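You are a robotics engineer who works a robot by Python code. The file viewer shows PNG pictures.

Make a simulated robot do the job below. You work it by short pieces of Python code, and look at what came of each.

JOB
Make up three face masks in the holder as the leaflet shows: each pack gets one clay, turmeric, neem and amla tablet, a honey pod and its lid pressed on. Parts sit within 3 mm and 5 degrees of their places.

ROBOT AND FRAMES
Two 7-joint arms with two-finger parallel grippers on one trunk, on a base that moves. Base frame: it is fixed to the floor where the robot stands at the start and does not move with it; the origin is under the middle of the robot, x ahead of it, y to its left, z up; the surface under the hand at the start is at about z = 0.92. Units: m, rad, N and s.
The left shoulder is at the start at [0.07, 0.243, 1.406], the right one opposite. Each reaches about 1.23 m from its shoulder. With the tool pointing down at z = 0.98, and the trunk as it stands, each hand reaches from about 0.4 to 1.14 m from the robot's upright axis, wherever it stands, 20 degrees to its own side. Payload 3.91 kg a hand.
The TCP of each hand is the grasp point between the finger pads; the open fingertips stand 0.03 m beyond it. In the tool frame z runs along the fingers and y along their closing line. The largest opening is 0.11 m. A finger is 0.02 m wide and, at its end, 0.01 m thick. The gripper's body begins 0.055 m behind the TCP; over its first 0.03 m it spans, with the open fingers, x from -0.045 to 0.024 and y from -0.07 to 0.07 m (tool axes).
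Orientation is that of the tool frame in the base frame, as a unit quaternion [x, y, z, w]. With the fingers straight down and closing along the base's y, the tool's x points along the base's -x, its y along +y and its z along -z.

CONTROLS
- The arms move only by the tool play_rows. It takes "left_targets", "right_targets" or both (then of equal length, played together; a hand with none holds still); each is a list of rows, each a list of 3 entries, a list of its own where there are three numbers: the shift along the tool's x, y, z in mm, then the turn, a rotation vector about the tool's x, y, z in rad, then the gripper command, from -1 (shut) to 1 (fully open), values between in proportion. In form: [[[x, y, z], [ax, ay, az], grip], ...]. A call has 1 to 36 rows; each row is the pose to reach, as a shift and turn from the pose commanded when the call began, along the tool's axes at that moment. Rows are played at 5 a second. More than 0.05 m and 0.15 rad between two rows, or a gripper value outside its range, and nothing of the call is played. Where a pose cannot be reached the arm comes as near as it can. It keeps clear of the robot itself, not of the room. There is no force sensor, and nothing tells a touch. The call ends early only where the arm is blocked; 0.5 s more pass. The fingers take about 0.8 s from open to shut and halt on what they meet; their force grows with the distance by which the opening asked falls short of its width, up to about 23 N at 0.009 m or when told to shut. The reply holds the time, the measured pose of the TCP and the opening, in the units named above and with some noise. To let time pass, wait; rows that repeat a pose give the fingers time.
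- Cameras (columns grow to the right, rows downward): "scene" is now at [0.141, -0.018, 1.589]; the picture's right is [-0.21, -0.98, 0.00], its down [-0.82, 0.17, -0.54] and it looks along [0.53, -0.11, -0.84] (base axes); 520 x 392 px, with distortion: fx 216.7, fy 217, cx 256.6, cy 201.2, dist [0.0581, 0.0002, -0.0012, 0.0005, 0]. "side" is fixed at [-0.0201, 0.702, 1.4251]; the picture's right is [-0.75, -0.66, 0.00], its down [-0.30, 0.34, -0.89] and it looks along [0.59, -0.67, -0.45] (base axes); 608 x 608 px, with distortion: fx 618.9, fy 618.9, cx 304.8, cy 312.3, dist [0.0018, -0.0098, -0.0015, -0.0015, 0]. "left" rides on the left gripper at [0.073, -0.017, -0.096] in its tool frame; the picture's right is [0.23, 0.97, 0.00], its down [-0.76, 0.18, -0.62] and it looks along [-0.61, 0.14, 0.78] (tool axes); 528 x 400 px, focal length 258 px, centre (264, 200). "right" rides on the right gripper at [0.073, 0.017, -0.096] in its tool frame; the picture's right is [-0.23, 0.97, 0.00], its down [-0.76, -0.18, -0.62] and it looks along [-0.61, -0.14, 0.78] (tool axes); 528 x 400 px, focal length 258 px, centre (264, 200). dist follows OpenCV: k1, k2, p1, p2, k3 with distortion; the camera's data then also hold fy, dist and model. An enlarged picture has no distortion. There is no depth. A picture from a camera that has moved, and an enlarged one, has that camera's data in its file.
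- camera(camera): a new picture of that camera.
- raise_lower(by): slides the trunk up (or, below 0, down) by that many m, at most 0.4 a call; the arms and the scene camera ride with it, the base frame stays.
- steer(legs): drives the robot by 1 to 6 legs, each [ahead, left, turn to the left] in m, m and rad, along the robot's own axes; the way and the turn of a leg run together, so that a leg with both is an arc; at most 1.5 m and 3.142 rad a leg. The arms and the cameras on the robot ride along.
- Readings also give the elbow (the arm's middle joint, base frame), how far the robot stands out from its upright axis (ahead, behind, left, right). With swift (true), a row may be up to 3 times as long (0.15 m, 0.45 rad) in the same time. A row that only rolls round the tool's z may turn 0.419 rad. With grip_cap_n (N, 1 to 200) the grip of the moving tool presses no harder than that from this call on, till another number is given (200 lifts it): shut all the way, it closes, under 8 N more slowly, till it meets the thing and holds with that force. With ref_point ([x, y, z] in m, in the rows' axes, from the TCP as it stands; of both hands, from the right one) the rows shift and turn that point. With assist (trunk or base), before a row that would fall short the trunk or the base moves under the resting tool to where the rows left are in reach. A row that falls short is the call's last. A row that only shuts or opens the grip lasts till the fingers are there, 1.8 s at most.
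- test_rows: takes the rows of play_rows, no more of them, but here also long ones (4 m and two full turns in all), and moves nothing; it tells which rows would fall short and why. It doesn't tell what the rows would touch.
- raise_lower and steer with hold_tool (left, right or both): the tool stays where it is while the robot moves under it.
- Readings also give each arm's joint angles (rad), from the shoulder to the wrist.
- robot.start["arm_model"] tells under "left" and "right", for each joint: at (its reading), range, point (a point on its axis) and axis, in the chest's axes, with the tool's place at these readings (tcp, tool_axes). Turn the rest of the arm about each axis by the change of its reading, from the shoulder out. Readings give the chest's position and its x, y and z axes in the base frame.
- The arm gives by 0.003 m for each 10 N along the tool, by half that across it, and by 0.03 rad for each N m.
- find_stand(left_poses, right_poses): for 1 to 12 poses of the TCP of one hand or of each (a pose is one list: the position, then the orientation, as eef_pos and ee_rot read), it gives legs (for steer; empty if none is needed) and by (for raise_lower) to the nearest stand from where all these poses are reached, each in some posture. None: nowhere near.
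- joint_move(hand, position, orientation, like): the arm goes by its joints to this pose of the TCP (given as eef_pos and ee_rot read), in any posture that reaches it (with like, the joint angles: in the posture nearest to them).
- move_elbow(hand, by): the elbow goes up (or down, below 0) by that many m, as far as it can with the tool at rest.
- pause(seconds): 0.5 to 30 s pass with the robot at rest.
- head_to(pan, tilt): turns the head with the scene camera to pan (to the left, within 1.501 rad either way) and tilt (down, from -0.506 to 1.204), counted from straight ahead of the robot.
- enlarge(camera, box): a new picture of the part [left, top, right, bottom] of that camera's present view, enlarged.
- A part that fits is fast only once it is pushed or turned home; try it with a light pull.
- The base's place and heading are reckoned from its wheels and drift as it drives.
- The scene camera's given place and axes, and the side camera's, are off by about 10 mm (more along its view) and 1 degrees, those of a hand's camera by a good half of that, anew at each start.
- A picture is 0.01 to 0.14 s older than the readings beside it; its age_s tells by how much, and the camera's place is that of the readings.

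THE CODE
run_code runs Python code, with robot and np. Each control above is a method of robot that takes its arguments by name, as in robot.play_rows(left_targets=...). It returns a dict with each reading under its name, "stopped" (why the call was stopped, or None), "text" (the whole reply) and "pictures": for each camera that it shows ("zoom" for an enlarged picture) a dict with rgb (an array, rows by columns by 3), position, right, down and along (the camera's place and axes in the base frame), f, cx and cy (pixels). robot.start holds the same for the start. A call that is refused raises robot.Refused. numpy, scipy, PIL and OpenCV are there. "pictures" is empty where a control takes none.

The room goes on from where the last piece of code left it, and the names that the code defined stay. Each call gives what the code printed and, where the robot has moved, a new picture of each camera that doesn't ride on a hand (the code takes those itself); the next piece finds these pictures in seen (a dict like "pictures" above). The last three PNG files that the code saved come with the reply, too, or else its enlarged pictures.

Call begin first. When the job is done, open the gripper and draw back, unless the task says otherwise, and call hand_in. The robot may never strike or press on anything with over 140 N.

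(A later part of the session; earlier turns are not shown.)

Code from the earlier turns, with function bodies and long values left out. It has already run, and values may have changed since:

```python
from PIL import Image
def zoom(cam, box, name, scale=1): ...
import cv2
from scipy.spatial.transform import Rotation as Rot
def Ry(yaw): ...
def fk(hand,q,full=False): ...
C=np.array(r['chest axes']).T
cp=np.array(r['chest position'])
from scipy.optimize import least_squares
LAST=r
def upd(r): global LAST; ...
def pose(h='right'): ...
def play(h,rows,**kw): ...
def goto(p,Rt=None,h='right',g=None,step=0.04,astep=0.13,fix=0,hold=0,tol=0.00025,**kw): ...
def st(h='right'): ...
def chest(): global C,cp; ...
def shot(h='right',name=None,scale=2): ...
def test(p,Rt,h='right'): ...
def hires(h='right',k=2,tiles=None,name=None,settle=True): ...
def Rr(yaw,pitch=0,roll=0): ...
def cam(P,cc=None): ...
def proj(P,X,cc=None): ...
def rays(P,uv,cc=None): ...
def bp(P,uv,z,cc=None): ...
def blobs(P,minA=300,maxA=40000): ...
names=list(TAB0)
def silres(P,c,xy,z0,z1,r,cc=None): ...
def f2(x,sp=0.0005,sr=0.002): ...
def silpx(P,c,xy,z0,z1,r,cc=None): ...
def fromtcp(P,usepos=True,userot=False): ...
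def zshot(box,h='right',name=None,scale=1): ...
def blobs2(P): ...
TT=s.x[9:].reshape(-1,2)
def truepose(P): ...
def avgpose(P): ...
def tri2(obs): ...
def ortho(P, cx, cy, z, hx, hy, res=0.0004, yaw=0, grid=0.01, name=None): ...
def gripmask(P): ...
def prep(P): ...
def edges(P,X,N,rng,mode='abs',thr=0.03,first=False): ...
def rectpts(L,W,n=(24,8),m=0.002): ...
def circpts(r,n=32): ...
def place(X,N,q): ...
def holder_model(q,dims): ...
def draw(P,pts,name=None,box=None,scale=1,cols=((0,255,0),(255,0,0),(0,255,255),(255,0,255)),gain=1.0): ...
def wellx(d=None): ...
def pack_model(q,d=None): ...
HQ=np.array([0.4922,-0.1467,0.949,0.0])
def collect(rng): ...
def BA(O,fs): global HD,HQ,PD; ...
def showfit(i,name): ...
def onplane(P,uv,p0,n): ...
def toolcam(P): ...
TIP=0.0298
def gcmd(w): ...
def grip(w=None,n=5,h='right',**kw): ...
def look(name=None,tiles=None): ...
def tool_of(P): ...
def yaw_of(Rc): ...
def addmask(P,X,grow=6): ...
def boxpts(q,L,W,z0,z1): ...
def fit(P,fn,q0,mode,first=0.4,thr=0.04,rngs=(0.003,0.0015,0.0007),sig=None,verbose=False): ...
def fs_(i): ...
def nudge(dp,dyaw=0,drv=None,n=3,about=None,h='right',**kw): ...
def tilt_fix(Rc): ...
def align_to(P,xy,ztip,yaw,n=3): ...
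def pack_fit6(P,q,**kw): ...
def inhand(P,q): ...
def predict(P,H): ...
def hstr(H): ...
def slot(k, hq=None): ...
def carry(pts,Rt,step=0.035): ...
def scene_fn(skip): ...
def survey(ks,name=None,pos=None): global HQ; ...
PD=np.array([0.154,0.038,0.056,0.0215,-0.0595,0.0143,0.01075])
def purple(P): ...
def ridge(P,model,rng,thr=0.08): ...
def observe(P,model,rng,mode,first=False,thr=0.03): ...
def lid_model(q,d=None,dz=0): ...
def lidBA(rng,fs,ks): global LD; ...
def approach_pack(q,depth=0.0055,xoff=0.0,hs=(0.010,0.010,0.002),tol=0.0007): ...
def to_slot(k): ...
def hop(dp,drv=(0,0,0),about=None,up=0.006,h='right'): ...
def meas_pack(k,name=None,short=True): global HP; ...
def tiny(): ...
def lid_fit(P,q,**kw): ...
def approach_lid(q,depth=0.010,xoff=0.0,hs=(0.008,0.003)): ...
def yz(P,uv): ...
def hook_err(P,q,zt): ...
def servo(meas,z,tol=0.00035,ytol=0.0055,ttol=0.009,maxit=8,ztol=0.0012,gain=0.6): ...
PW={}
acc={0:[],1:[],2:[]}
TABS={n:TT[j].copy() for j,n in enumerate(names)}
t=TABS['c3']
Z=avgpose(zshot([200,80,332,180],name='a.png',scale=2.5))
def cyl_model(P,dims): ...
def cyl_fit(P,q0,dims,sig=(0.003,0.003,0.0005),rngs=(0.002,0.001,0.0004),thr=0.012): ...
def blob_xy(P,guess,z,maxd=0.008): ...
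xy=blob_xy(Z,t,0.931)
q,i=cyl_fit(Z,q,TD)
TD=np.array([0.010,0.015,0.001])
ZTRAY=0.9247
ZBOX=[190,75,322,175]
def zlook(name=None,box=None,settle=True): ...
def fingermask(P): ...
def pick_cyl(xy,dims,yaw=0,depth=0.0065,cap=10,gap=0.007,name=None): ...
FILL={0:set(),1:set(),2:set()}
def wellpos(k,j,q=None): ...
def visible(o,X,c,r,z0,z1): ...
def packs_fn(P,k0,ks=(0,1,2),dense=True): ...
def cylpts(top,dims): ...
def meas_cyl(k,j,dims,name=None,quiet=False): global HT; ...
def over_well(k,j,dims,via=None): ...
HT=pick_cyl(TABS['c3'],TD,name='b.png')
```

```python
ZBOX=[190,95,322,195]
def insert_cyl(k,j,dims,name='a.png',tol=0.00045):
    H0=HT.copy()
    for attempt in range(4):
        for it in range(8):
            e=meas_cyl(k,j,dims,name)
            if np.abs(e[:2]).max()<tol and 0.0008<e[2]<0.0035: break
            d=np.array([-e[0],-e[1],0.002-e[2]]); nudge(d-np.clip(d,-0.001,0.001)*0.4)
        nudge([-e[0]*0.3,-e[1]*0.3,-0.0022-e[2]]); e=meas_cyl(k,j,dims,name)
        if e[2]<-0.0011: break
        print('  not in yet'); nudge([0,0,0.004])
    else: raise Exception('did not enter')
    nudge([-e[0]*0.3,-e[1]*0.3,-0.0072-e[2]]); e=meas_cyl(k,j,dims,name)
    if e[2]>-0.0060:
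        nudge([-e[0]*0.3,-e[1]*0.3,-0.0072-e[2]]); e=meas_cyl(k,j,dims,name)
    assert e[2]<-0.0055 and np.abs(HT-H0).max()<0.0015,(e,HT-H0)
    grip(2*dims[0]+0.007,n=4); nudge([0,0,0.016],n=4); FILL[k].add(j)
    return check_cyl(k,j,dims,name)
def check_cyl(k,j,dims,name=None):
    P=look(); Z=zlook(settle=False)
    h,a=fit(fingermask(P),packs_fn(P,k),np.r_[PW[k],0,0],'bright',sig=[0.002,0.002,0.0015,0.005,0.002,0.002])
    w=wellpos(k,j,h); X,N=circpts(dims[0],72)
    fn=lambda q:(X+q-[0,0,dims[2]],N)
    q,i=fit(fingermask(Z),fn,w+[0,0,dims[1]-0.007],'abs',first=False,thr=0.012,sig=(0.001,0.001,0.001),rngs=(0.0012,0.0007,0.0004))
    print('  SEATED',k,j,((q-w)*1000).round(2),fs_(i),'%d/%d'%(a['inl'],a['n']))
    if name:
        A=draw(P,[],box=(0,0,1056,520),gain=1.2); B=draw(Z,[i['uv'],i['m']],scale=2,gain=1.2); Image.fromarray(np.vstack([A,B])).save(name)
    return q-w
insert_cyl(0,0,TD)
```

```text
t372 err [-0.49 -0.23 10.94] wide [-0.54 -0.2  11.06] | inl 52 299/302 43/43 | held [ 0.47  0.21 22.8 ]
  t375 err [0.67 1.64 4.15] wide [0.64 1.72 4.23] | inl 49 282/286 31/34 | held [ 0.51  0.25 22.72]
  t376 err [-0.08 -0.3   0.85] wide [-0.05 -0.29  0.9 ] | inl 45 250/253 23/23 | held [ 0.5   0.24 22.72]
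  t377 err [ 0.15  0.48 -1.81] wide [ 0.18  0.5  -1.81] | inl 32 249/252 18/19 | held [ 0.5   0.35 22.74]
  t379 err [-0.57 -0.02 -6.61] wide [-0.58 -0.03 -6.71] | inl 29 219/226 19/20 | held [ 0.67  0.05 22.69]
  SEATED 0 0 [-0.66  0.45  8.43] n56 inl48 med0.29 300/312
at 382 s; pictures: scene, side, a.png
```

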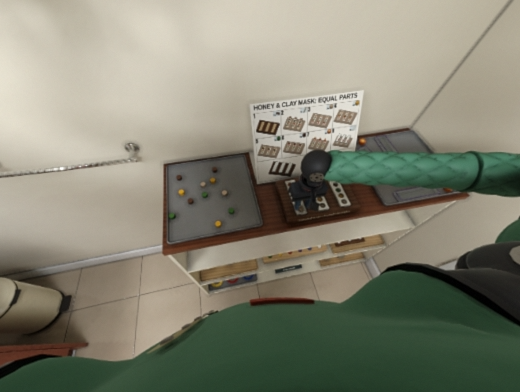

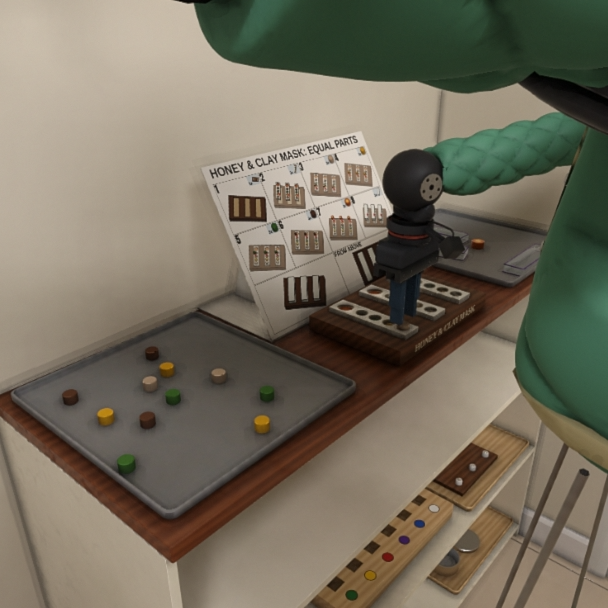

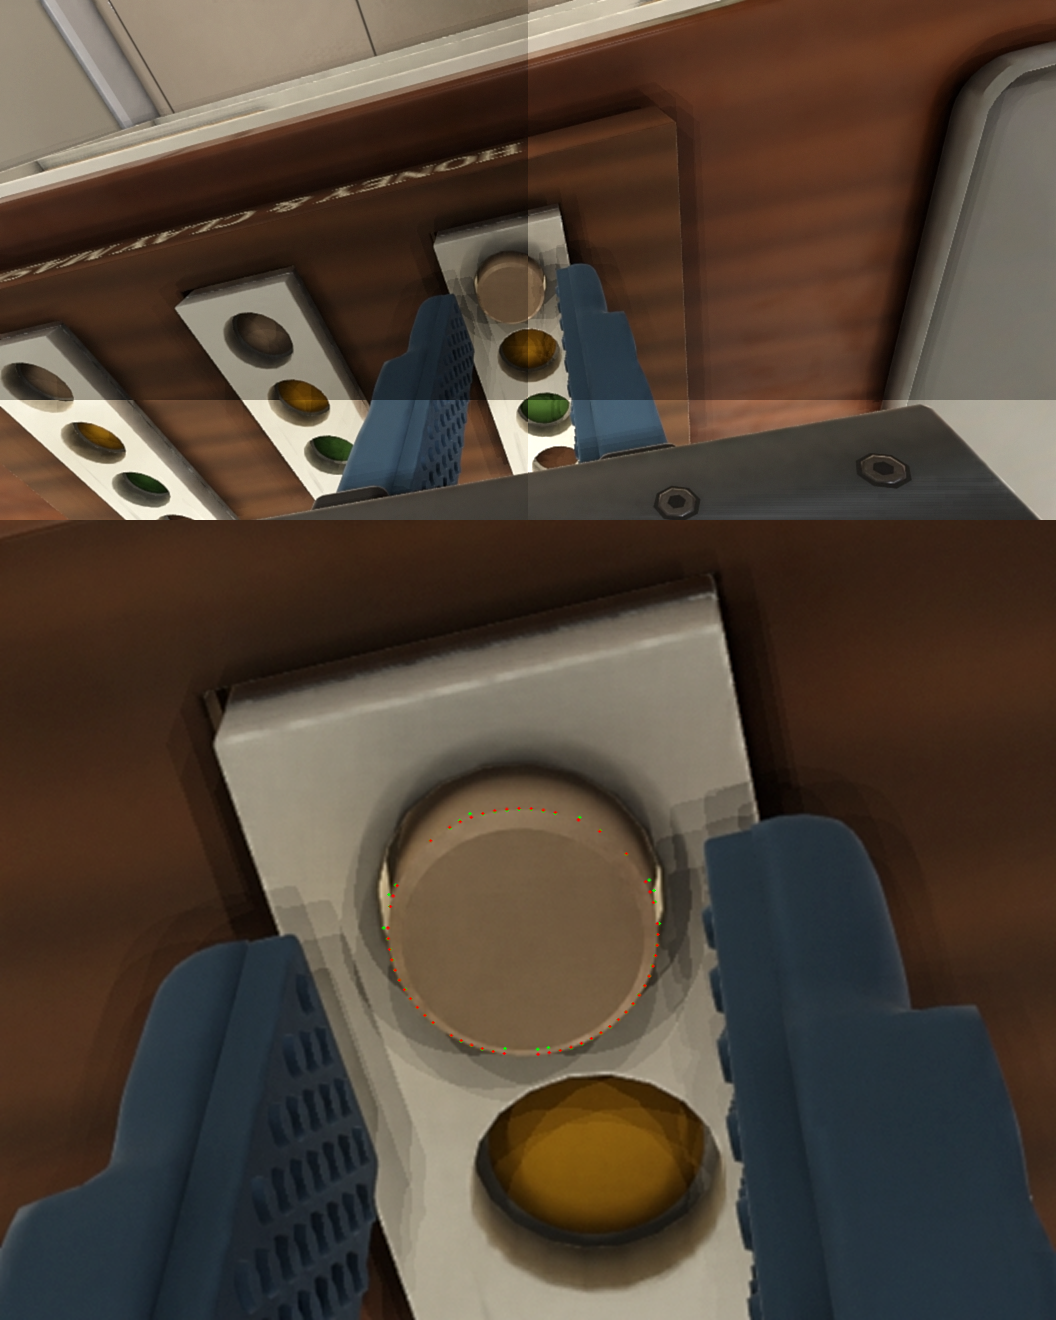

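```python
def leafclear():
    chest(); pts=fk('right',LAST['right_joint angles'],True)[2]@C.T+cp
    a,b=pts[3],pts[5]; S_=a+(b-a)*np.linspace(0,1,30)[:,None]
    u,v=np.meshgrid(np.linspace(0,1,20),np.linspace(-0.35,0.075,30)); L=np.c_[0.598+0.165*u.ravel(),v.ravel(),0.925+0.26*u.ravel()]
    return np.linalg.norm(S_[:,None]-L[None],axis=2).min().round(3)
def do_tab(n,k,j,yaw=0):
    global HT
    print('==',n,k,j)
    p,Rc=pose(); goto((p[0],p[1],1.04),Rc); t=TABS[n]
    goto((0.5,0.10,1.05),Ry(0)); goto((min(t[0],0.6),t[1],1.04),Ry(yaw)); goto((t[0],t[1],1.035),Ry(yaw))
    print('  leaflet clearance (axis)',leafclear(),LAST['right_elbow']); assert leafclear()>0.10
    HT=pick_cyl(t,TD,yaw=yaw,name='b.png'); print('  leaflet',leafclear())
    p,Rc=pose()
    over_well(k,j,TD,via=[(min(p[0],0.56),p[1],1.04),(0.5,0.1,1.04)])
    return insert_cyl(k,j,TD)
do_tab('c2',1,0); do_tab('c1',2,0)
```

```text
== c2 1 0
  leaflet clearance (axis) 0.21 [0.4317, -0.2788, 1.1861]
  pick [0.5785 0.2035 0.9403] n91 inl90 med0.09 [-1.3  2.2 -8.3] [-0.08 -0.27  0.31]
  pick [0.5797 0.2032 0.9405] n98 inl96 med0.10 [  0.5  -0.7 -10.9] [-0.12 -0.15  0.28]
  pick [0.5785 0.2027 0.9404] n97 inl96 med0.11 [ 0.1 -0.  -0.2] [-0.06 -0.19  0.26]
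  held w 0.0192 [-0.19  0.2  23.35] n50 inl47 med0.09
  leaflet 0.187
  t404 err [ 0.14 -1.64  9.58] wide [ 0.24 -1.56  9.68] | inl 48 272/278 41/42 | held [-0.26  0.23 23.43]
  t406 err [ 1.68 -0.3   3.67] wide [ 1.77 -0.19  3.83] | inl 48 265/271 40/41 | held [-0.27  0.2  23.39]
  t408 err [0.31 0.14 1.31] wide [0.43 0.27 1.38] | inl 44 234/245 26/26 | held [-0.29  0.23 23.44]
  t409 err [-0.66 -0.29 -1.53] wide [-0.51 -0.19 -1.51] | inl 35 235/243 22/22 | held [-0.06  0.3  23.15]
  t410 err [ 0.03  0.45 -6.64] wide [ 0.11  0.41 -6.66] | inl 27 223/231 24/24 | held [-0.13  0.18 23.24]
  SEATED 1 0 [0.24 0.48 8.09] n56 inl52 med0.13 281/290
== c1 2 0
  leaflet clearance (axis) 0.184 [0.4708, -0.1922, 1.1886]
  pick [0.6378 0.2823 0.9404] n100 inl98 med0.12 [-1.2  0.1 -8.4] [0.12 0.44 0.04]
  pick [0.638  0.2814 0.9408] n101 inl99 med0.10 [  0.2  -1.1 -10.3] [0.11 0.38 0.03]
  pick [0.637  0.2815 0.941 ] n98 inl96 med0.11 [-1.9  0.2  0.1] [0.17 0.38 0.02]
  held w 0.0191 [ 0.55  0.21 23.52] n55 inl54 med0.08
  leaflet 0.166
  t440 err [ 2.11  0.87 11.9 ] wide [ 2.09  1.01 11.98] | inl 52 232/239 51/53 | held [ 0.55  0.26 23.55]
  t441 err [0.29 0.81 1.95] wide [0.3  0.95 2.02] | inl 49 168/176 36/37 | held [ 0.56  0.27 23.51]
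  t442 err [-0.3   1.38  2.37] wide [-0.27  1.49  2.46] | inl 46 162/175 30/30 | held [ 0.58  0.27 23.48]
  t444 err [0.95 0.32 2.57] wide [0.96 0.45 2.68] | inl 49 166/177 42/43 | held [ 0.59  0.27 23.47]
  t445 err [-0.4   1.    1.88] wide [-0.38  1.13  1.97] | inl 48 162/170 26/26 | held [ 0.58  0.27 23.46]
  t447 err [-0.17 -0.28  1.7 ] wide [-0.17 -0.1   1.91] | inl 46 154/163 23/27 | held [ 0.59  0.25 23.46]
  t448 err [-0.68  0.28 -1.51] wide [-0.62  0.38 -1.42] | inl 32 141/151 23/25 | held [ 0.87  0.82 23.32]
  t450 err [-0.41  0.74 -6.41] wide [-0.31  0.9  -6.42] | inl 26 125/137 26/26 | held [ 0.65  0.26 23.38]
  SEATED 2 0 [-0.68  1.16  8.98] n63 inl59 med0.15 210/238
at 453 s; pictures: scene, side, b.png, a.png
```

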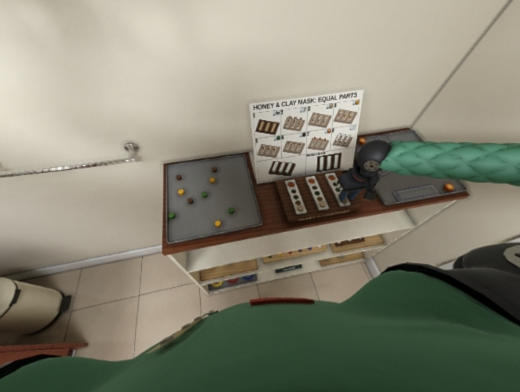

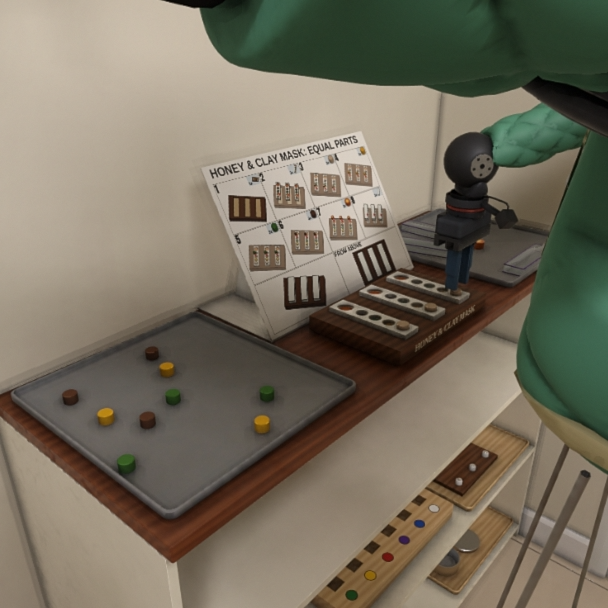

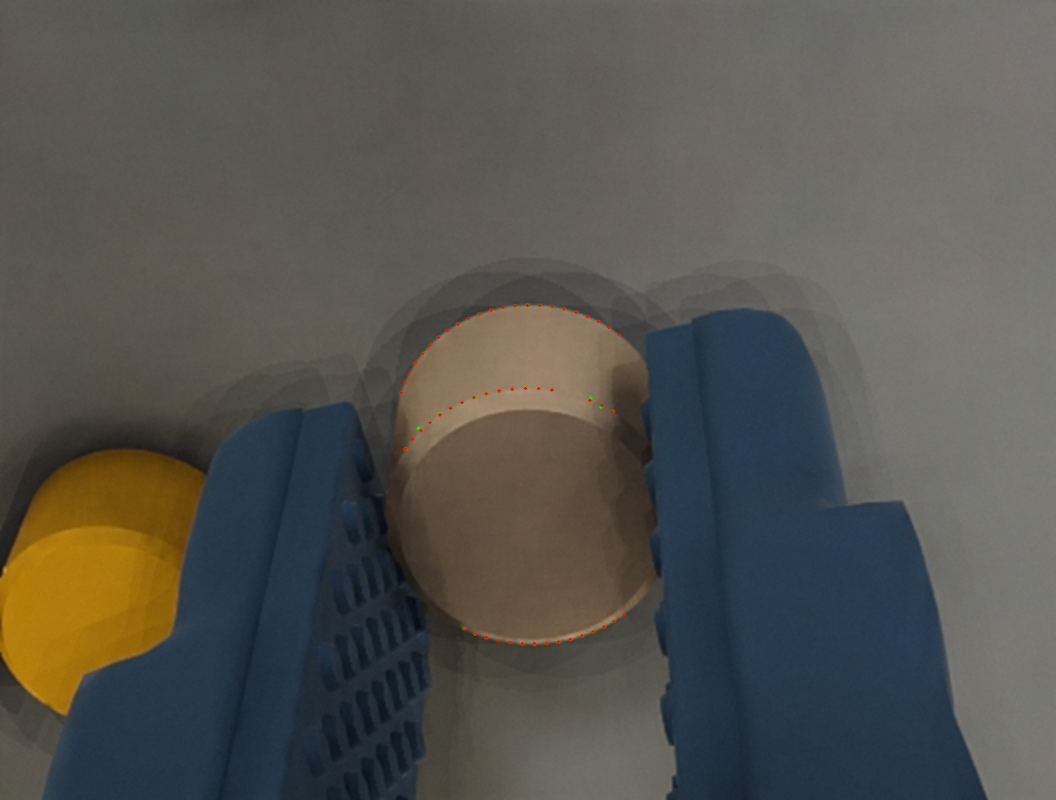

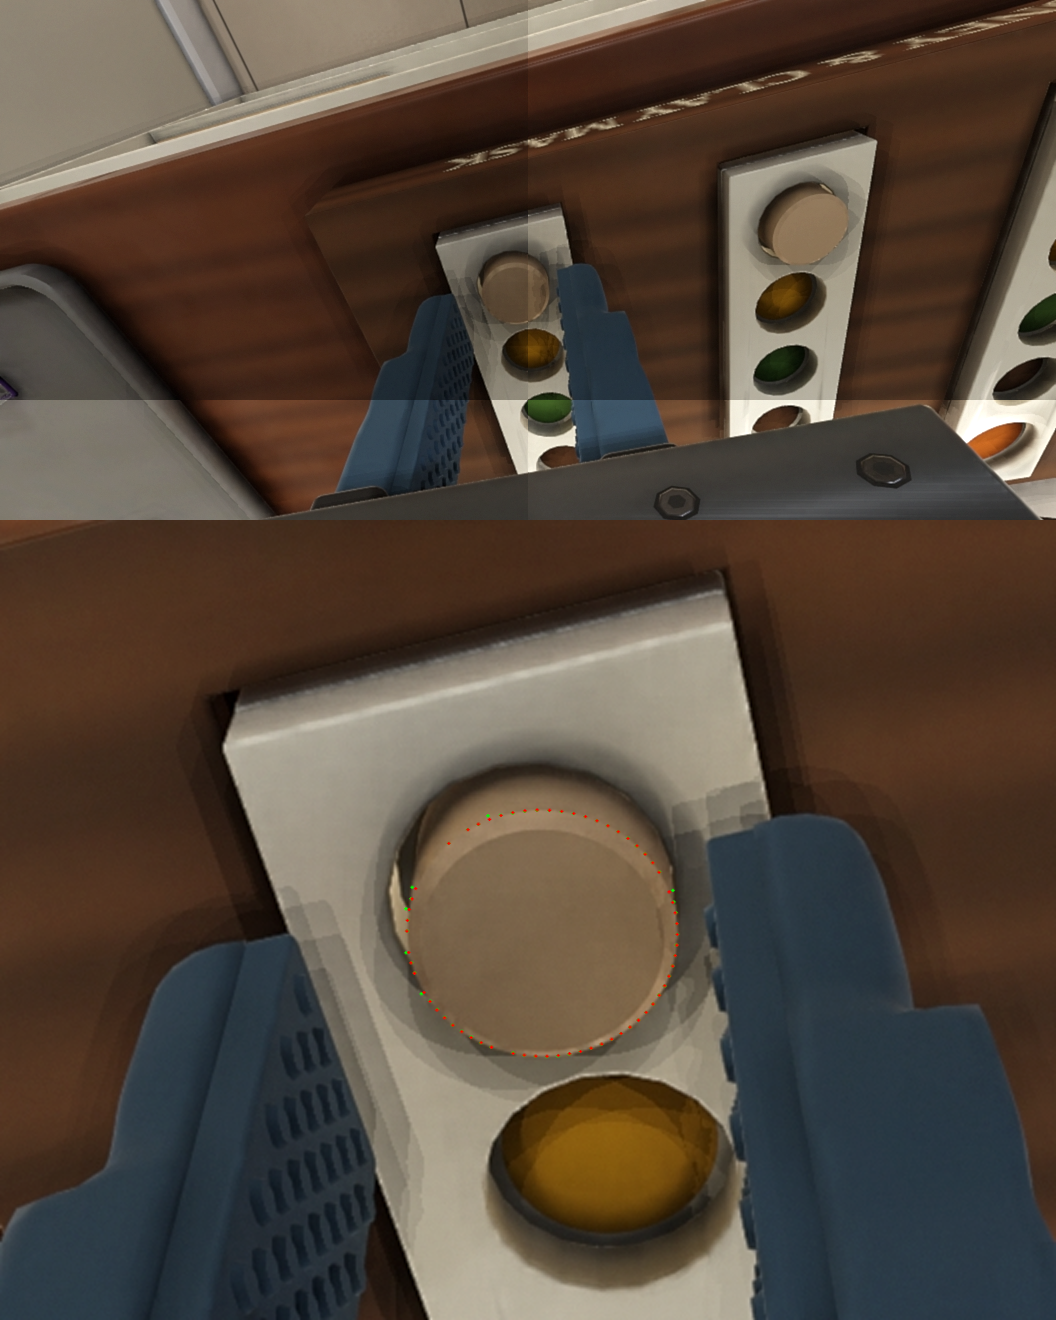

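```python
def survey3(name=None,views=((0.47,-0.185,1.05),(0.47,-0.115,1.05))):
    p,Rc=pose(); goto((p[0],p[1],max(p[2],1.03)),Rc); grip(0.11,n=3); acc={0:[],1:[],2:[]}; Ps=[]
    for pos in views:
        goto(pos,Ry(0)); P=look(); Ps.append(P)
        h,a=fit(P,packs_fn(P,1),np.r_[PW[1],0,0],'bright',sig=[0.002,0.002,0.0015,0.005,0.002,0.002])
        Rh=Rot.from_euler('z',h[3]-PW[1][3])*Rot.from_rotvec([h[4],h[5],0])
        for k in range(3):
            q0=np.r_[h[:3]+Rh.apply(PW[k][:3]-PW[1][:3]),PW[k][3]+h[3]-PW[1][3],h[4:]]
            q,i=fit(P,packs_fn(P,k,(k,)),q0,'bright',rngs=(0.002,0.001,0.0006),sig=[0.001,0.001,0.00003,0.01,0.0001,0.0001])
            acc[k].append(np.r_[Rh.inv().apply(q[:3]-q0[:3]),q[3]-q0[3]])
    for k in range(3):
        d=np.mean(acc[k],0); PW[k]=PW[k]+d*[1,1,0,1]; print('pack',k,'shift',(np.array(acc[k])[:,:2]*1000).round(2).tolist(),'vs slot',((PW[k]-slot(k))[:2]*1000).round(2),np.degrees(PW[k][3]-HQ[3]).round(2))
    if name: draw(Ps[-1],[],name,box=(0,0,1056,520),scale=1.5,gain=1.2)
    return Ps
Ps=survey3('c.png')
do_tab('y3',0,1)
```

```text
pack 0 shift [[-0.08, -0.05], [-0.06, -0.01]] vs slot [0.56 0.61] -0.14
pack 1 shift [[0.02, -0.12], [0.07, -0.11]] vs slot [0.95 0.13] 0.18
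pack 2 shift [[-0.02, 0.19], [-0.02, 0.24]] vs slot [0.41 0.55] -0.13
== y3 0 1
  leaflet clearance (axis) 0.273 [0.4208, -0.2553, 1.1508]
  pick [0.4497 0.2455 0.9396] n82 inl76 med0.13 [ 0.5  3.4 -6.6] [-0.02  0.15 -0.02]
  pick [0.4494 0.2448 0.9406] n100 inl98 med0.13 [-0.4 -1.4 -9. ] [ 0.01  0.18 -0.04]
  pick [0.4493 0.2441 0.94  ] n96 inl94 med0.13 [-0.3 -0.5 -1. ] [0.01 0.18 0.01]
  held w 0.019 [-1.15 -0.01 24.77] n56 inl55 med0.33
  leaflet 0.273
  t487 err [-1.11 -2.45 10.62] wide [-1.18 -2.46 10.58] | inl 47 311/327 36/36 | held [-1.01  0.13 24.28]
  t489 err [-0.55  0.78  3.77] wide [-0.55  0.78  3.78] | inl 53 294/310 24/25 | held [-0.77  0.19 23.71]
  t490 err [-1.62  1.39  3.02] wide [-1.63  1.37  3.02] | inl 44 289/305 24/24 | held [-0.52  0.34 23.26]
  t492 err [-0.89  0.7   2.89] wide [-0.69  0.68  2.87] | inl 51 286/305 23/24 | held [-0.44  0.3  23.04]
  t493 err [0.3  0.04 1.59] wide [0.25 0.03 1.57] | inl 49 285/299 22/23 | held [-0.42  0.32 22.99]
  t494 err [ 0.59  0.61 -1.35] wide [ 0.62  0.59 -1.38] | inl 47 280/294 23/24 | held [-0.48  0.32 23.07]
  t496 err [ 0.77  0.47 -7.89] wide [ 0.6   0.47 -8.01] | inl 39 257/271 23/23 | held [-0.53 -0.25 23.58]
  SEATED 0 1 [0.36 0.64 7.48] n66 inl56 med0.31 334/360
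at 499 s; pictures: scene, side, c.png, b.png, a.png
```

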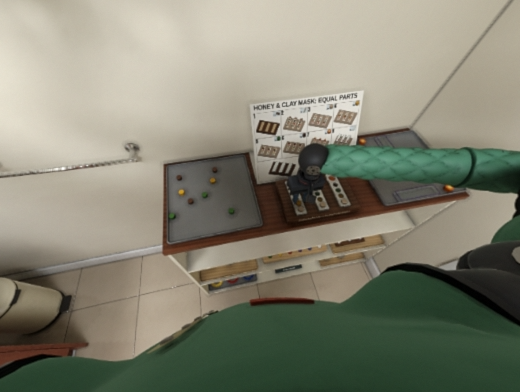

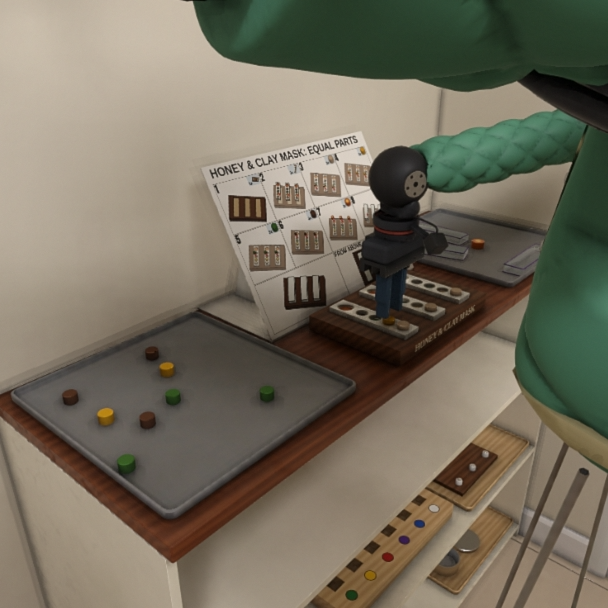

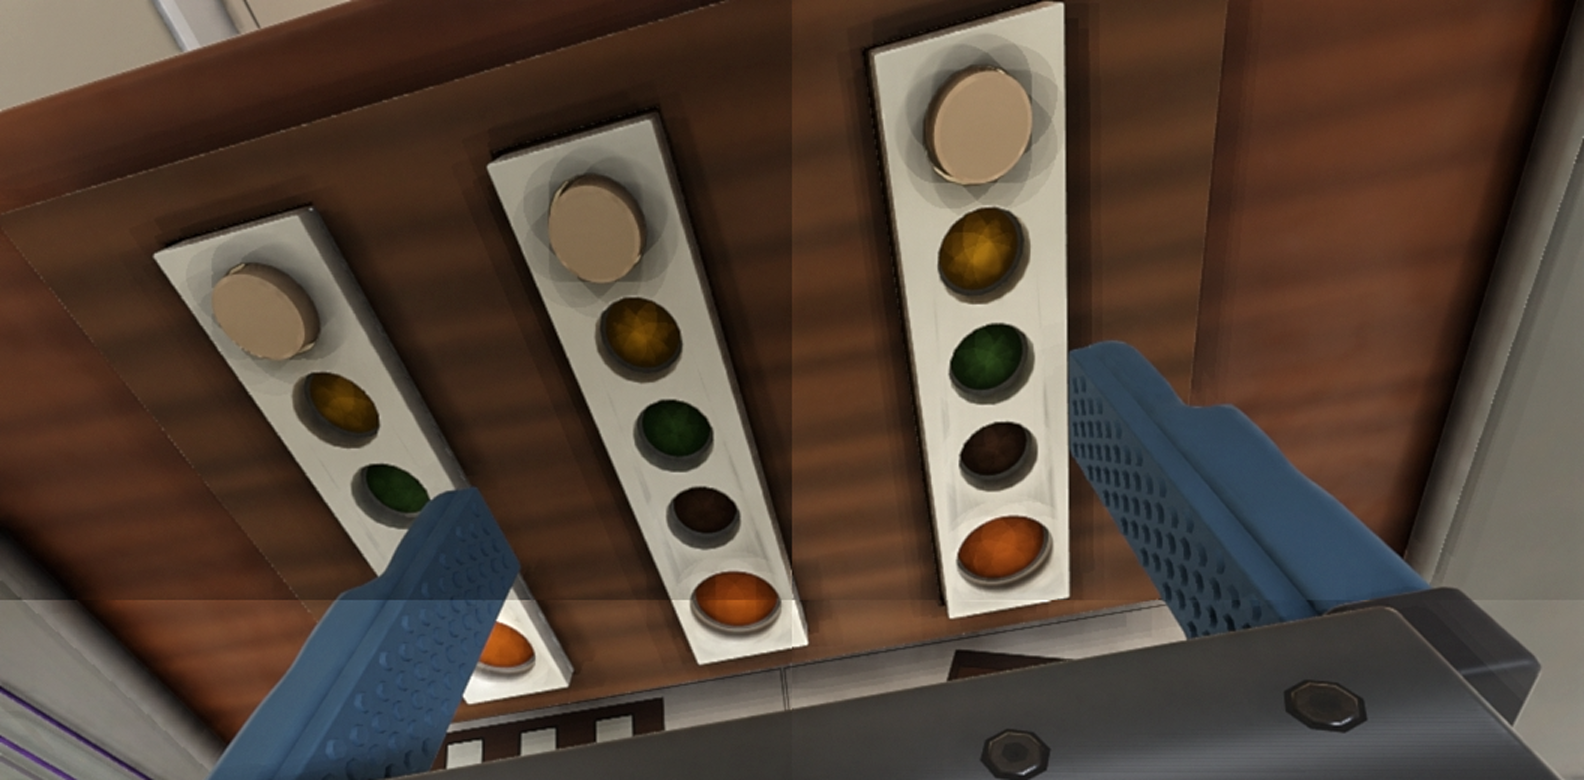

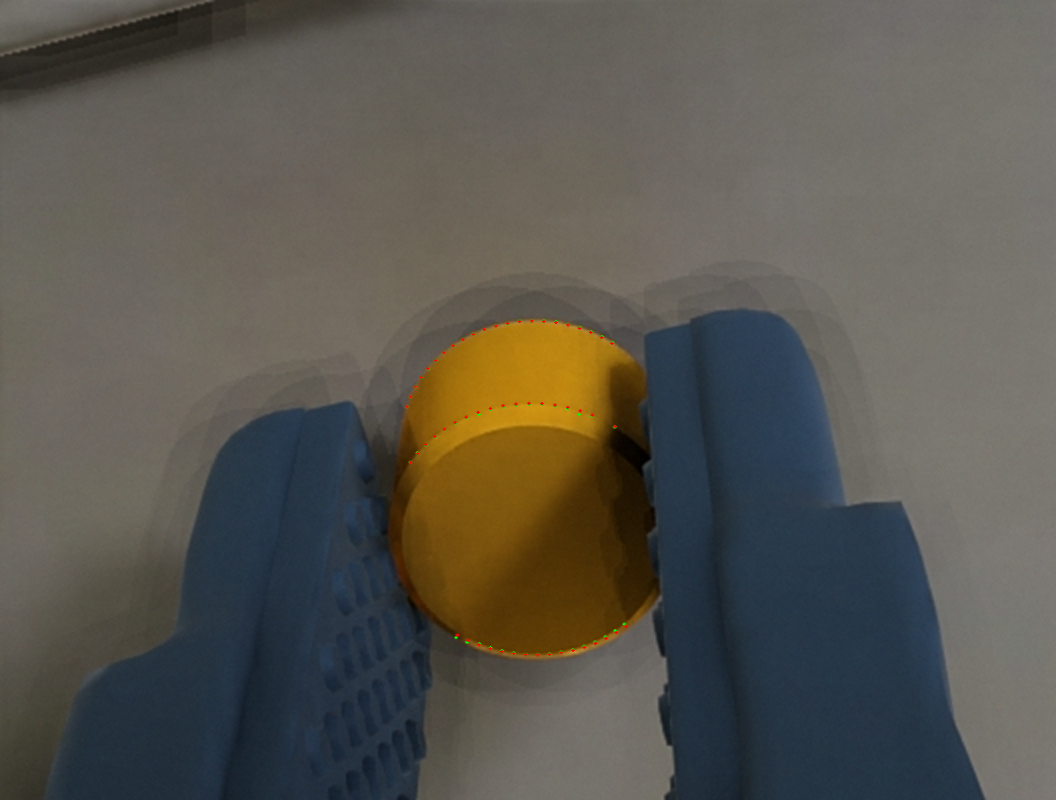

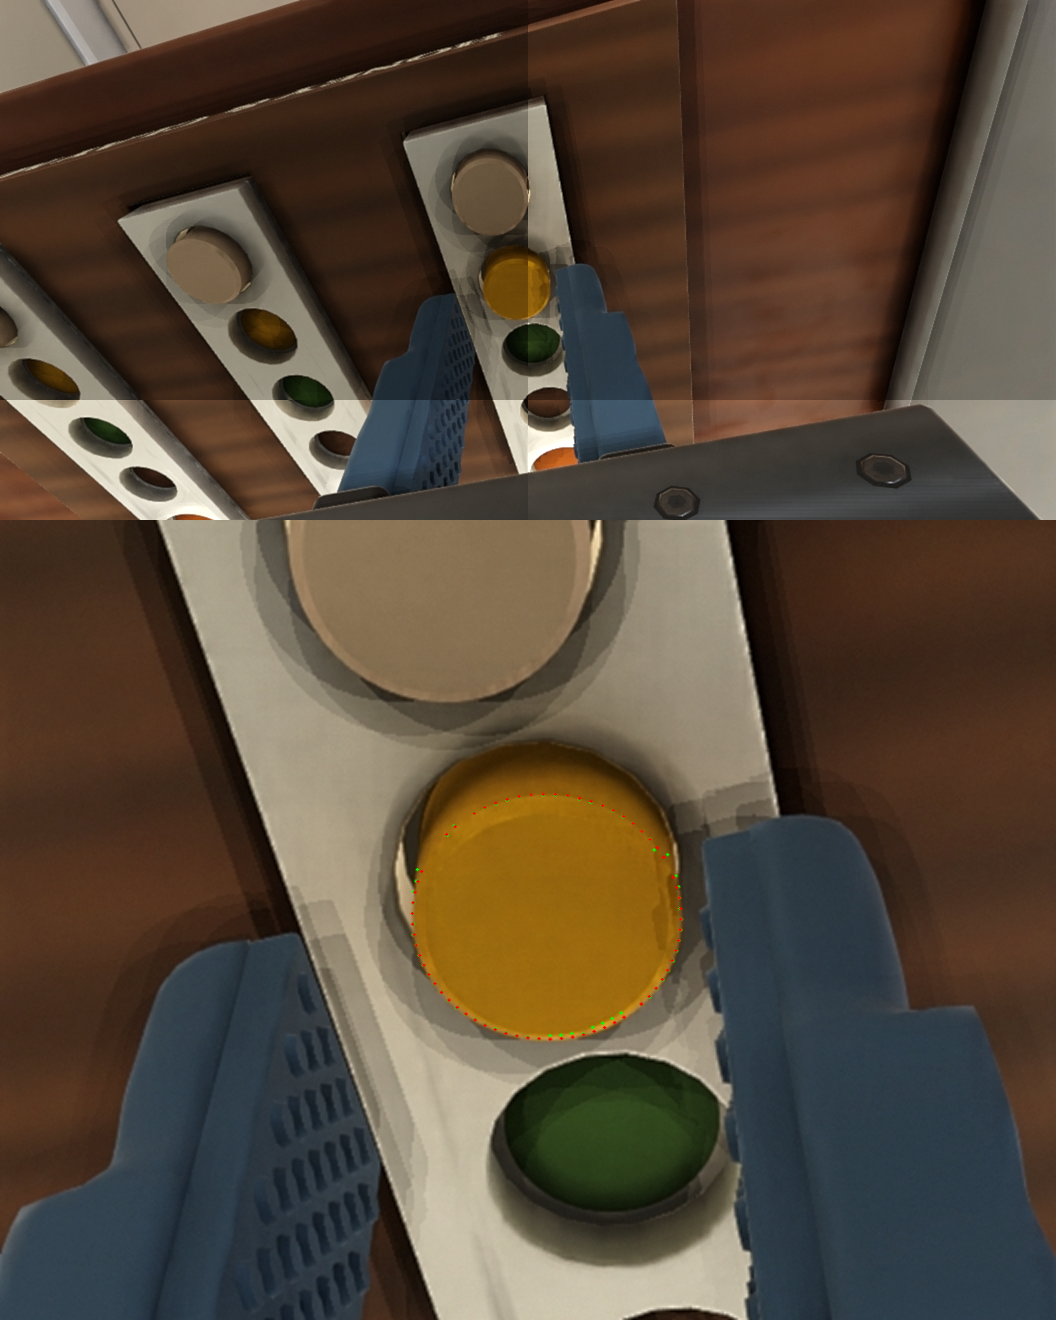

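```python
def cyl_fit(P,q0,dims,sig=(0.003,0.003,0.0005),rngs=(0.002,0.001,0.0004),thr=0.012):
    fn=cyl_model(P,dims); fn.c=np.array(q0[:2])
    return fit(P,fn,q0,'abs',first=0.4,thr=thr,sig=sig,rngs=rngs)
def pick_cyl(xy,dims,yaw=0,depth=0.0065,cap=10,gap=0.007,name=None):
    r,h,c=dims; top=ZTRAY+h
    grip(2*r+gap,n=3)
    goto((xy[0],xy[1],top+TIP+0.06),Ry(yaw)); goto((xy[0],xy[1],top+TIP+0.012),Ry(yaw),step=0.02)
    q=np.r_[xy,top]
    for k,zt in enumerate((0.003,-depth,-depth,-depth,-depth)):
        Z=zlook()
        if k==0: q[:2]=blob_xy(Z,q[:2],top-h/2,0.005)
        q,i=cyl_fit(fingermask(Z),q,dims,sig=(0.003,0.003,0.001))
        d,rv,tip=align_to(Z,q[:2],q[2]+zt,yaw); print('  pick',q.round(4),fs_(i),(d*1000).round(1),np.degrees(rv).round(2))
        if name: draw(Z,[i['uv'],i['m']],name,scale=2,gain=1.5)
        assert i['inl']>30 and abs(q[2]-top)<0.003
        if k==4 or (k>=2 and abs(d[2])<0.0008 and abs(d[0])<0.0015 and abs(d[1])<0.0015): break
        nudge(d*([1,1,1] if k==0 else [0.6,0.6,1 if k==1 else 0.7]),drv=rv*(1 if np.linalg.norm(rv)>0.012 else 0),about=tip,n=3)
    p,Rc=tool_of(Z); Hpre=Rc.inv().apply(q-p); Hpre[1]=0.0002
    w=grip(None,n=6,grip_cap_n=cap)
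    assert abs(w-(2*r-0.001))<0.002,w
    nudge([0,0,0.02],n=4)
    Z=zlook(); p,Rc=tool_of(Z)
    q,i=cyl_fit(fingermask(Z),p+Rc.apply(Hpre),dims,sig=(0.001,0.0005,0.0002),rngs=(0.001,0.0004)); H=Rc.inv().apply(q-p)
    print('  held w',w,(Hpre*1000).round(2),(H*1000).round(2),fs_(i))
    if name: draw(Z,[i['uv'],i['m']],name,scale=2,gain=1.5)
    assert i['inl']>25
    return H
def meas_cyl(k,j,dims,name=None,quiet=False):
    P=look(); Z=zlook(settle=False); p,Rc=tool_of(P)
    Zm=fingermask(Z); q,i=cyl_fit(Zm,p+Rc.apply(HT),dims,sig=(0.0005,0.0003,0.0003),rngs=(0.0008,0.0004)); H=Rc.inv().apply(q-p)
    global HNOW; HNOW=H
    top=p+Rc.apply(HT); bot=p+Rc.apply(HT+[0,0,dims[1]])
    Pm=fingermask(addmask(P,cylpts(top,dims),grow=3)); Zm=addmask(Zm,cylpts(top,dims),grow=5)
    h,a=fit(Pm,packs_fn(P,k),np.r_[PW[k],0,0],'bright',sig=[0.002,0.002,0.0015,0.005,0.002,0.002])
    h2,b=fit(Zm,packs_fn(Z,k,(k,)),h,'bright',rngs=(0.0008,0.0004),sig=[0.0003,0.0005,0.0001,0.001,0.0005,0.0005])
    e1=bot-wellpos(k,j,h); e=bot-wellpos(k,j,h2)
    print('  t%.0f'%LAST['t'],'err',(e*1000).round(2),'wide',(e1*1000).round(2),'| inl',i['inl'],'%d/%d'%(a['inl'],a['n']),'%d/%d'%(b['inl'],b['n']),'| slip',((H-HT)*1000).round(2))
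    if name:
        A=draw(P,[a['uv'],a['m']],box=(0,0,1056,520),gain=1.2); B=draw(Z,[i['uv'],i['m'],b['uv'],b['m']],scale=2,gain=1.2)
        Image.fromarray(np.vstack([A,B])).save(name)
    assert a['inl']>45 and np.abs(H-HT).max()<0.0014,'check'
    return e
def check_cyl(k,j,dims,name=None):
    P=look(); Z=zlook(settle=False)
    h,a=fit(fingermask(P),packs_fn(P,k),np.r_[PW[k],0,0],'bright',sig=[0.002,0.002,0.0015,0.005,0.002,0.002])
    w=wellpos(k,j,h); X,N=circpts(dims[0],72)
    fn=lambda q:(X+q-[0,0,dims[2]],N)
    q,i=fit(fingermask(Z),fn,w+[0,0,dims[1]-0.007],'abs',first=0.4,thr=0.012,sig=(0.001,0.001,0.001),rngs=(0.0012,0.0007,0.0004))
    print('  SEATED',k,j,((q-w)*1000).round(2),fs_(i),'%d/%d'%(a['inl'],a['n']))
    if name:
        A=draw(P,[],box=(0,0,1056,520),gain=1.2); B=draw(Z,[i['uv'],i['m']],scale=2,gain=1.2); Image.fromarray(np.vstack([A,B])).save(name)
    return q-w
p,Rc=pose(); goto((p[0],p[1],1.05),Rc); upd(robot.move_elbow(hand='right',by=0.08)); st()
do_tab('y2',1,1); do_tab('y1',2,1)
```

```text
right [ 0.4623 -0.0605  1.051 ] rpy [ 0.11 -0.57 -0.  ] w 0.0269 q [1.269, 1.127, -1.73, 2.337, 1.154, -1.351, 1.267] elb [0.2702, -0.5131, 1.3646] out [0.659, 0.27, 0.784, 0.796] t 501.9
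== y2 1 1
  leaflet clearance (axis) 0.211 [0.5301, -0.1259, 1.2925]
  pick [0.6165 0.3678 0.9395] n91 inl90 med0.06 [-0.   2.2 -9.3] [0.25 0.25 0.05]
  pick [0.6171 0.3682 0.9405] n102 inl101 med0.09 [-0.7 -0.5 -9.4] [0.21 0.33 0.08]
  pick [0.6172 0.3686 0.9411] n101 inl98 med0.12 [ 0.5 -0.4 -0.1] [0.25 0.29 0.08]
  held w 0.019 [-0.54  0.2  23.39] [-0.45  0.26 23.4 ] n57 inl56 med0.18
  leaflet 0.194
  t528 err [-0.02  1.42 10.43] wide [ 0.05  1.36 10.52] | inl 52 319/354 39/39 | slip [ 0.11 -0.04 -0.12]
  t529 err [-0.34 -0.51  3.12] wide [-0.22 -0.55  3.16] | inl 49 290/317 27/27 | slip [ 0.08 -0.02 -0.06]
  t530 err [-0.19  0.22  0.83] wide [-0.09  0.15  0.9 ] | inl 52 281/314 24/24 | slip [ 0.02 -0.02 -0.01]
  t532 err [ 0.53  0.61 -3.18] wide [ 0.52  0.55 -3.12] | inl 42 273/308 22/22 | slip [ 0.1  -0.07 -0.08]
  t533 err [ 0.61 -0.73 -5.62] wide [ 0.66 -0.79 -5.59] | inl 38 267/299 22/22 | slip [ 0.05 -0.18  0.01]
  t535 err [ 0.25 -0.06 -6.65] wide [ 0.31 -0.13 -6.61] | inl 37 261/295 24/24 | slip [ 0.12 -0.07 -0.07]
  SEATED 1 1 [-2.06  0.57 12.25] n62 inl33 med1.22 323/351
== y1 2 1
  leaflet clearance (axis) 0.176 [0.505, -0.2366, 1.304]
  pick [0.6505 0.2421 0.9404] n93 inl91 med0.09 [-1.4  1.3 -5.8] [ 0.26 -0.16  0.18]
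  pick [0.6495 0.2427 0.9402] n97 inl97 med0.07 [-1.2 -1.3 -9.3] [ 0.23 -0.15  0.17]
  pick [0.65   0.2423 0.9401] n101 inl100 med0.13 [-0.8 -0.4 -1. ] [ 0.28 -0.06  0.18]
  pick [0.6505 0.2425 0.9402] n94 inl94 med0.10 [ 0.3 -0.9  1. ] [ 0.25 -0.1   0.25]
  pick [0.6505 0.2418 0.9409] n101 inl100 med0.14 [ 0.  -0.3 -0.3] [ 0.24 -0.1   0.15]
  held w 0.0191 [-0.03  0.2  23.62] [-0.04  0.24 23.68] n54 inl52 med0.06
  leaflet 0.154
  t565 err [ 0.28 -0.16 11.47] wide [ 0.27 -0.02 11.54] | inl 52 222/268 37/38 | slip [-0.06  0.02  0.1 ]
  t566 err [0.33 0.02 3.7 ] wide [0.32 0.13 3.79] | inl 48 174/211 33/33 | slip [-0.02  0.04  0.05]
  t568 err [ 0.87 -1.45  2.17] wide [ 0.86 -1.37  2.27] | inl 44 175/203 30/30 | slip [-0.03  0.05  0.07]
  t569 err [0.9  0.49 2.33] wide [0.9  0.6  2.43] | inl 48 174/211 33/34 | slip [-0.08  0.04  0.12]
  t571 err [-0.99 -0.25  2.16] wide [-0.83 -0.17  2.24] | inl 44 173/202 23/23 | slip [-0.06  0.05  0.11]
  t572 err [0.82 0.87 2.1 ] wide [0.81 0.97 2.2 ] | inl 52 170/212 32/33 | slip [-0.07  0.04  0.08]
  t574 err [ 0.07 -0.17  1.85] wide [ 0.11 -0.08  1.93] | inl 47 167/203 24/24 | slip [-0.06  0.05  0.11]
  t575 err [ 0.28 -0.29 -1.44] wide [ 0.38 -0.23 -1.36] | inl 51 169/201 21/21 | slip [-0.1   0.03  0.11]
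  t577 err [ 0.38 -0.33 -6.29] wide [ 0.38 -0.26 -6.22] | inl 40 147/180 21/22 | slip [-0.01 -0.07  0.1 ]
  SEATED 2 1 [-2.35  0.38 12.59] n65 inl49 med1.00 227/257
at 580 s; pictures: scene, side, b.png, a.png
```

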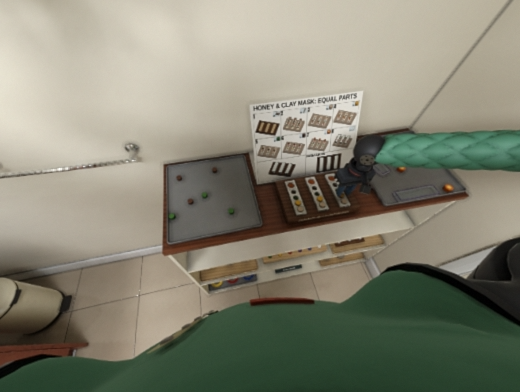

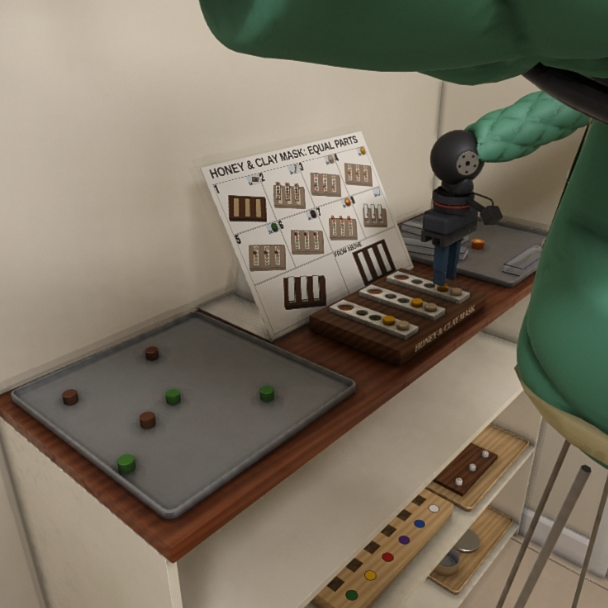

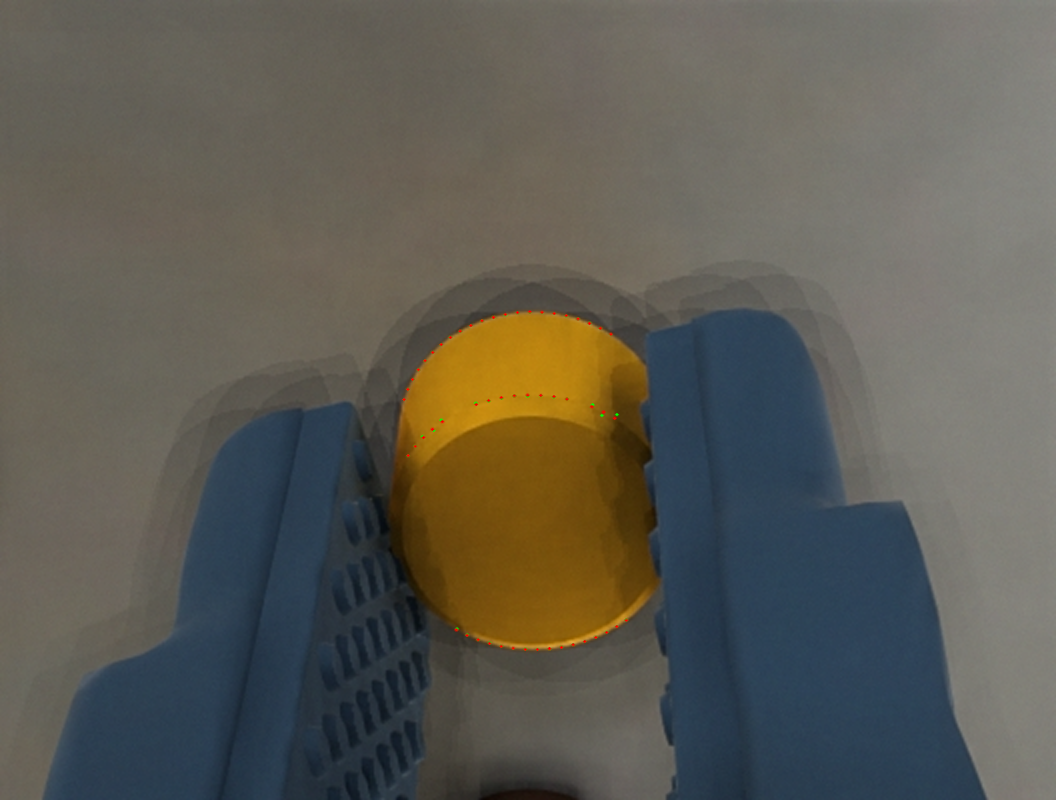

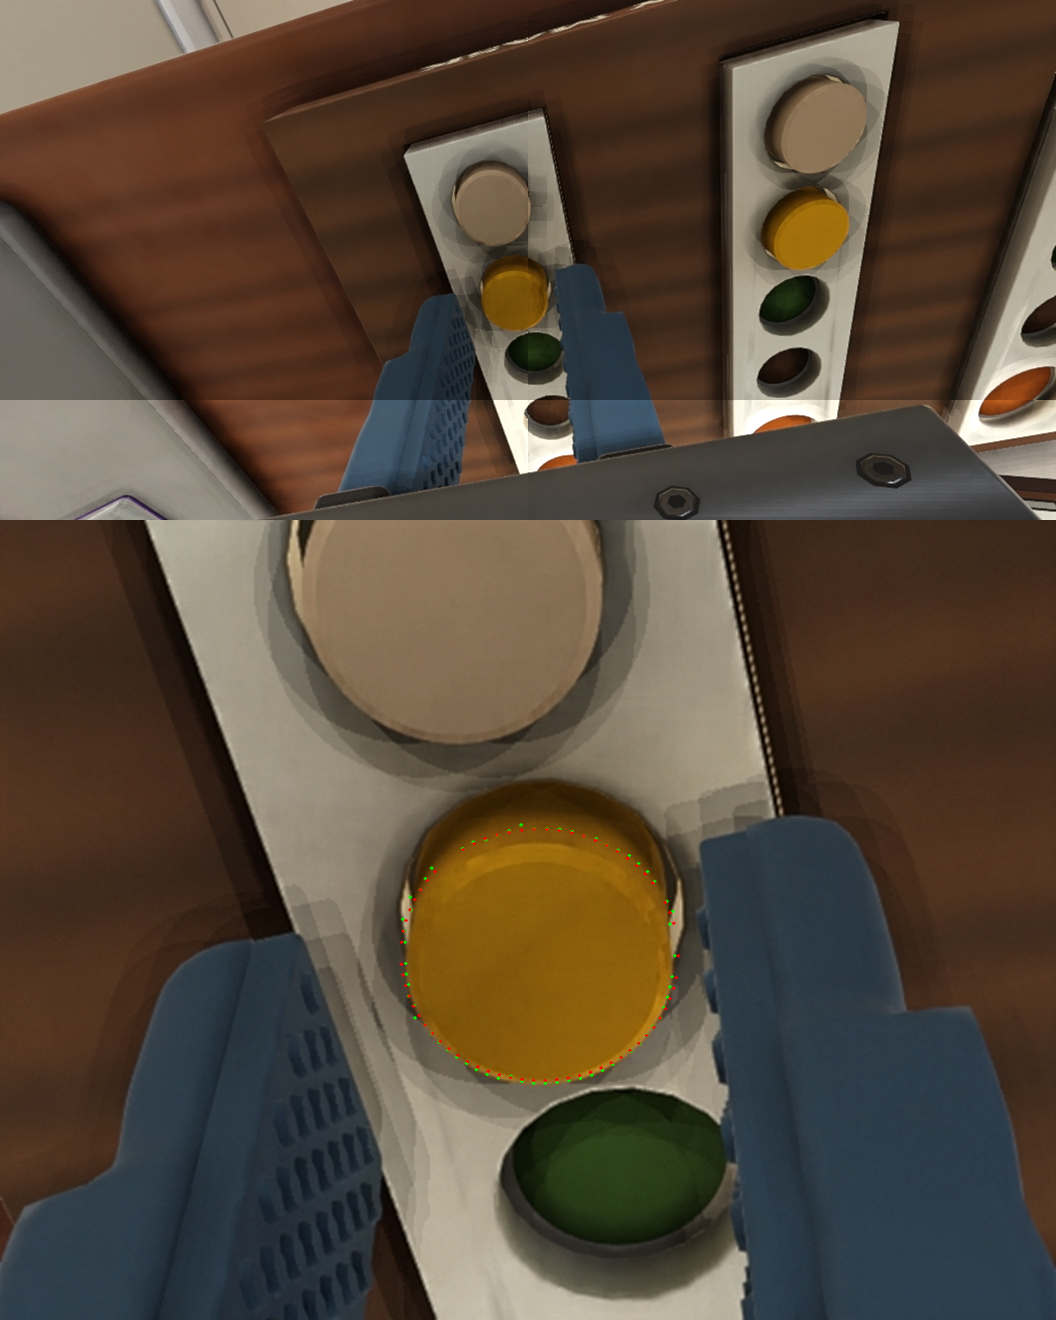

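```python
def check_cyl(k,j,dims,name=None):
    P=look(); Z=zlook(settle=False)
    h,a=fit(fingermask(P),packs_fn(P,k),np.r_[PW[k],0,0],'bright',sig=[0.002,0.002,0.0015,0.005,0.002,0.002])
    w=wellpos(k,j,h); X,N=circpts(dims[0],96); v=cam(P)[0][:2]-w[:2]; m=N[:,:2]@v/np.linalg.norm(v)<-0.15; X,N=X[m],N[m]
    fn=lambda q:(X+q-[0,0,dims[2]],N)
    q,i=fit(fingermask(Z),fn,w+[0,0,dims[1]-0.007],'abs',first=0.5,thr=0.012,sig=(0.0005,0.0005,0.001),rngs=(0.0012,0.0007,0.0004))
    print('  SEATED',k,j,((q-w)*1000).round(2),fs_(i),'%d/%d'%(a['inl'],a['n']))
    if name:
        A=draw(P,[],box=(0,0,1056,520),gain=1.2); B=draw(Z,[i['uv'],i['m']],scale=2,gain=1.2); Image.fromarray(np.vstack([A,B])).save(name)
    return q-w
check_cyl(2,1,TD)
p,Rc=pose(); goto((p[0],p[1],1.06),Rc)
zoom('side',[370,255,475,360],'a.png',2)
```

```text
SEATED 2 1 [ 0.27 -0.35  8.41] n42 inl41 med0.24 221/254
at 582 s; pictures: scene, side, a.png
```

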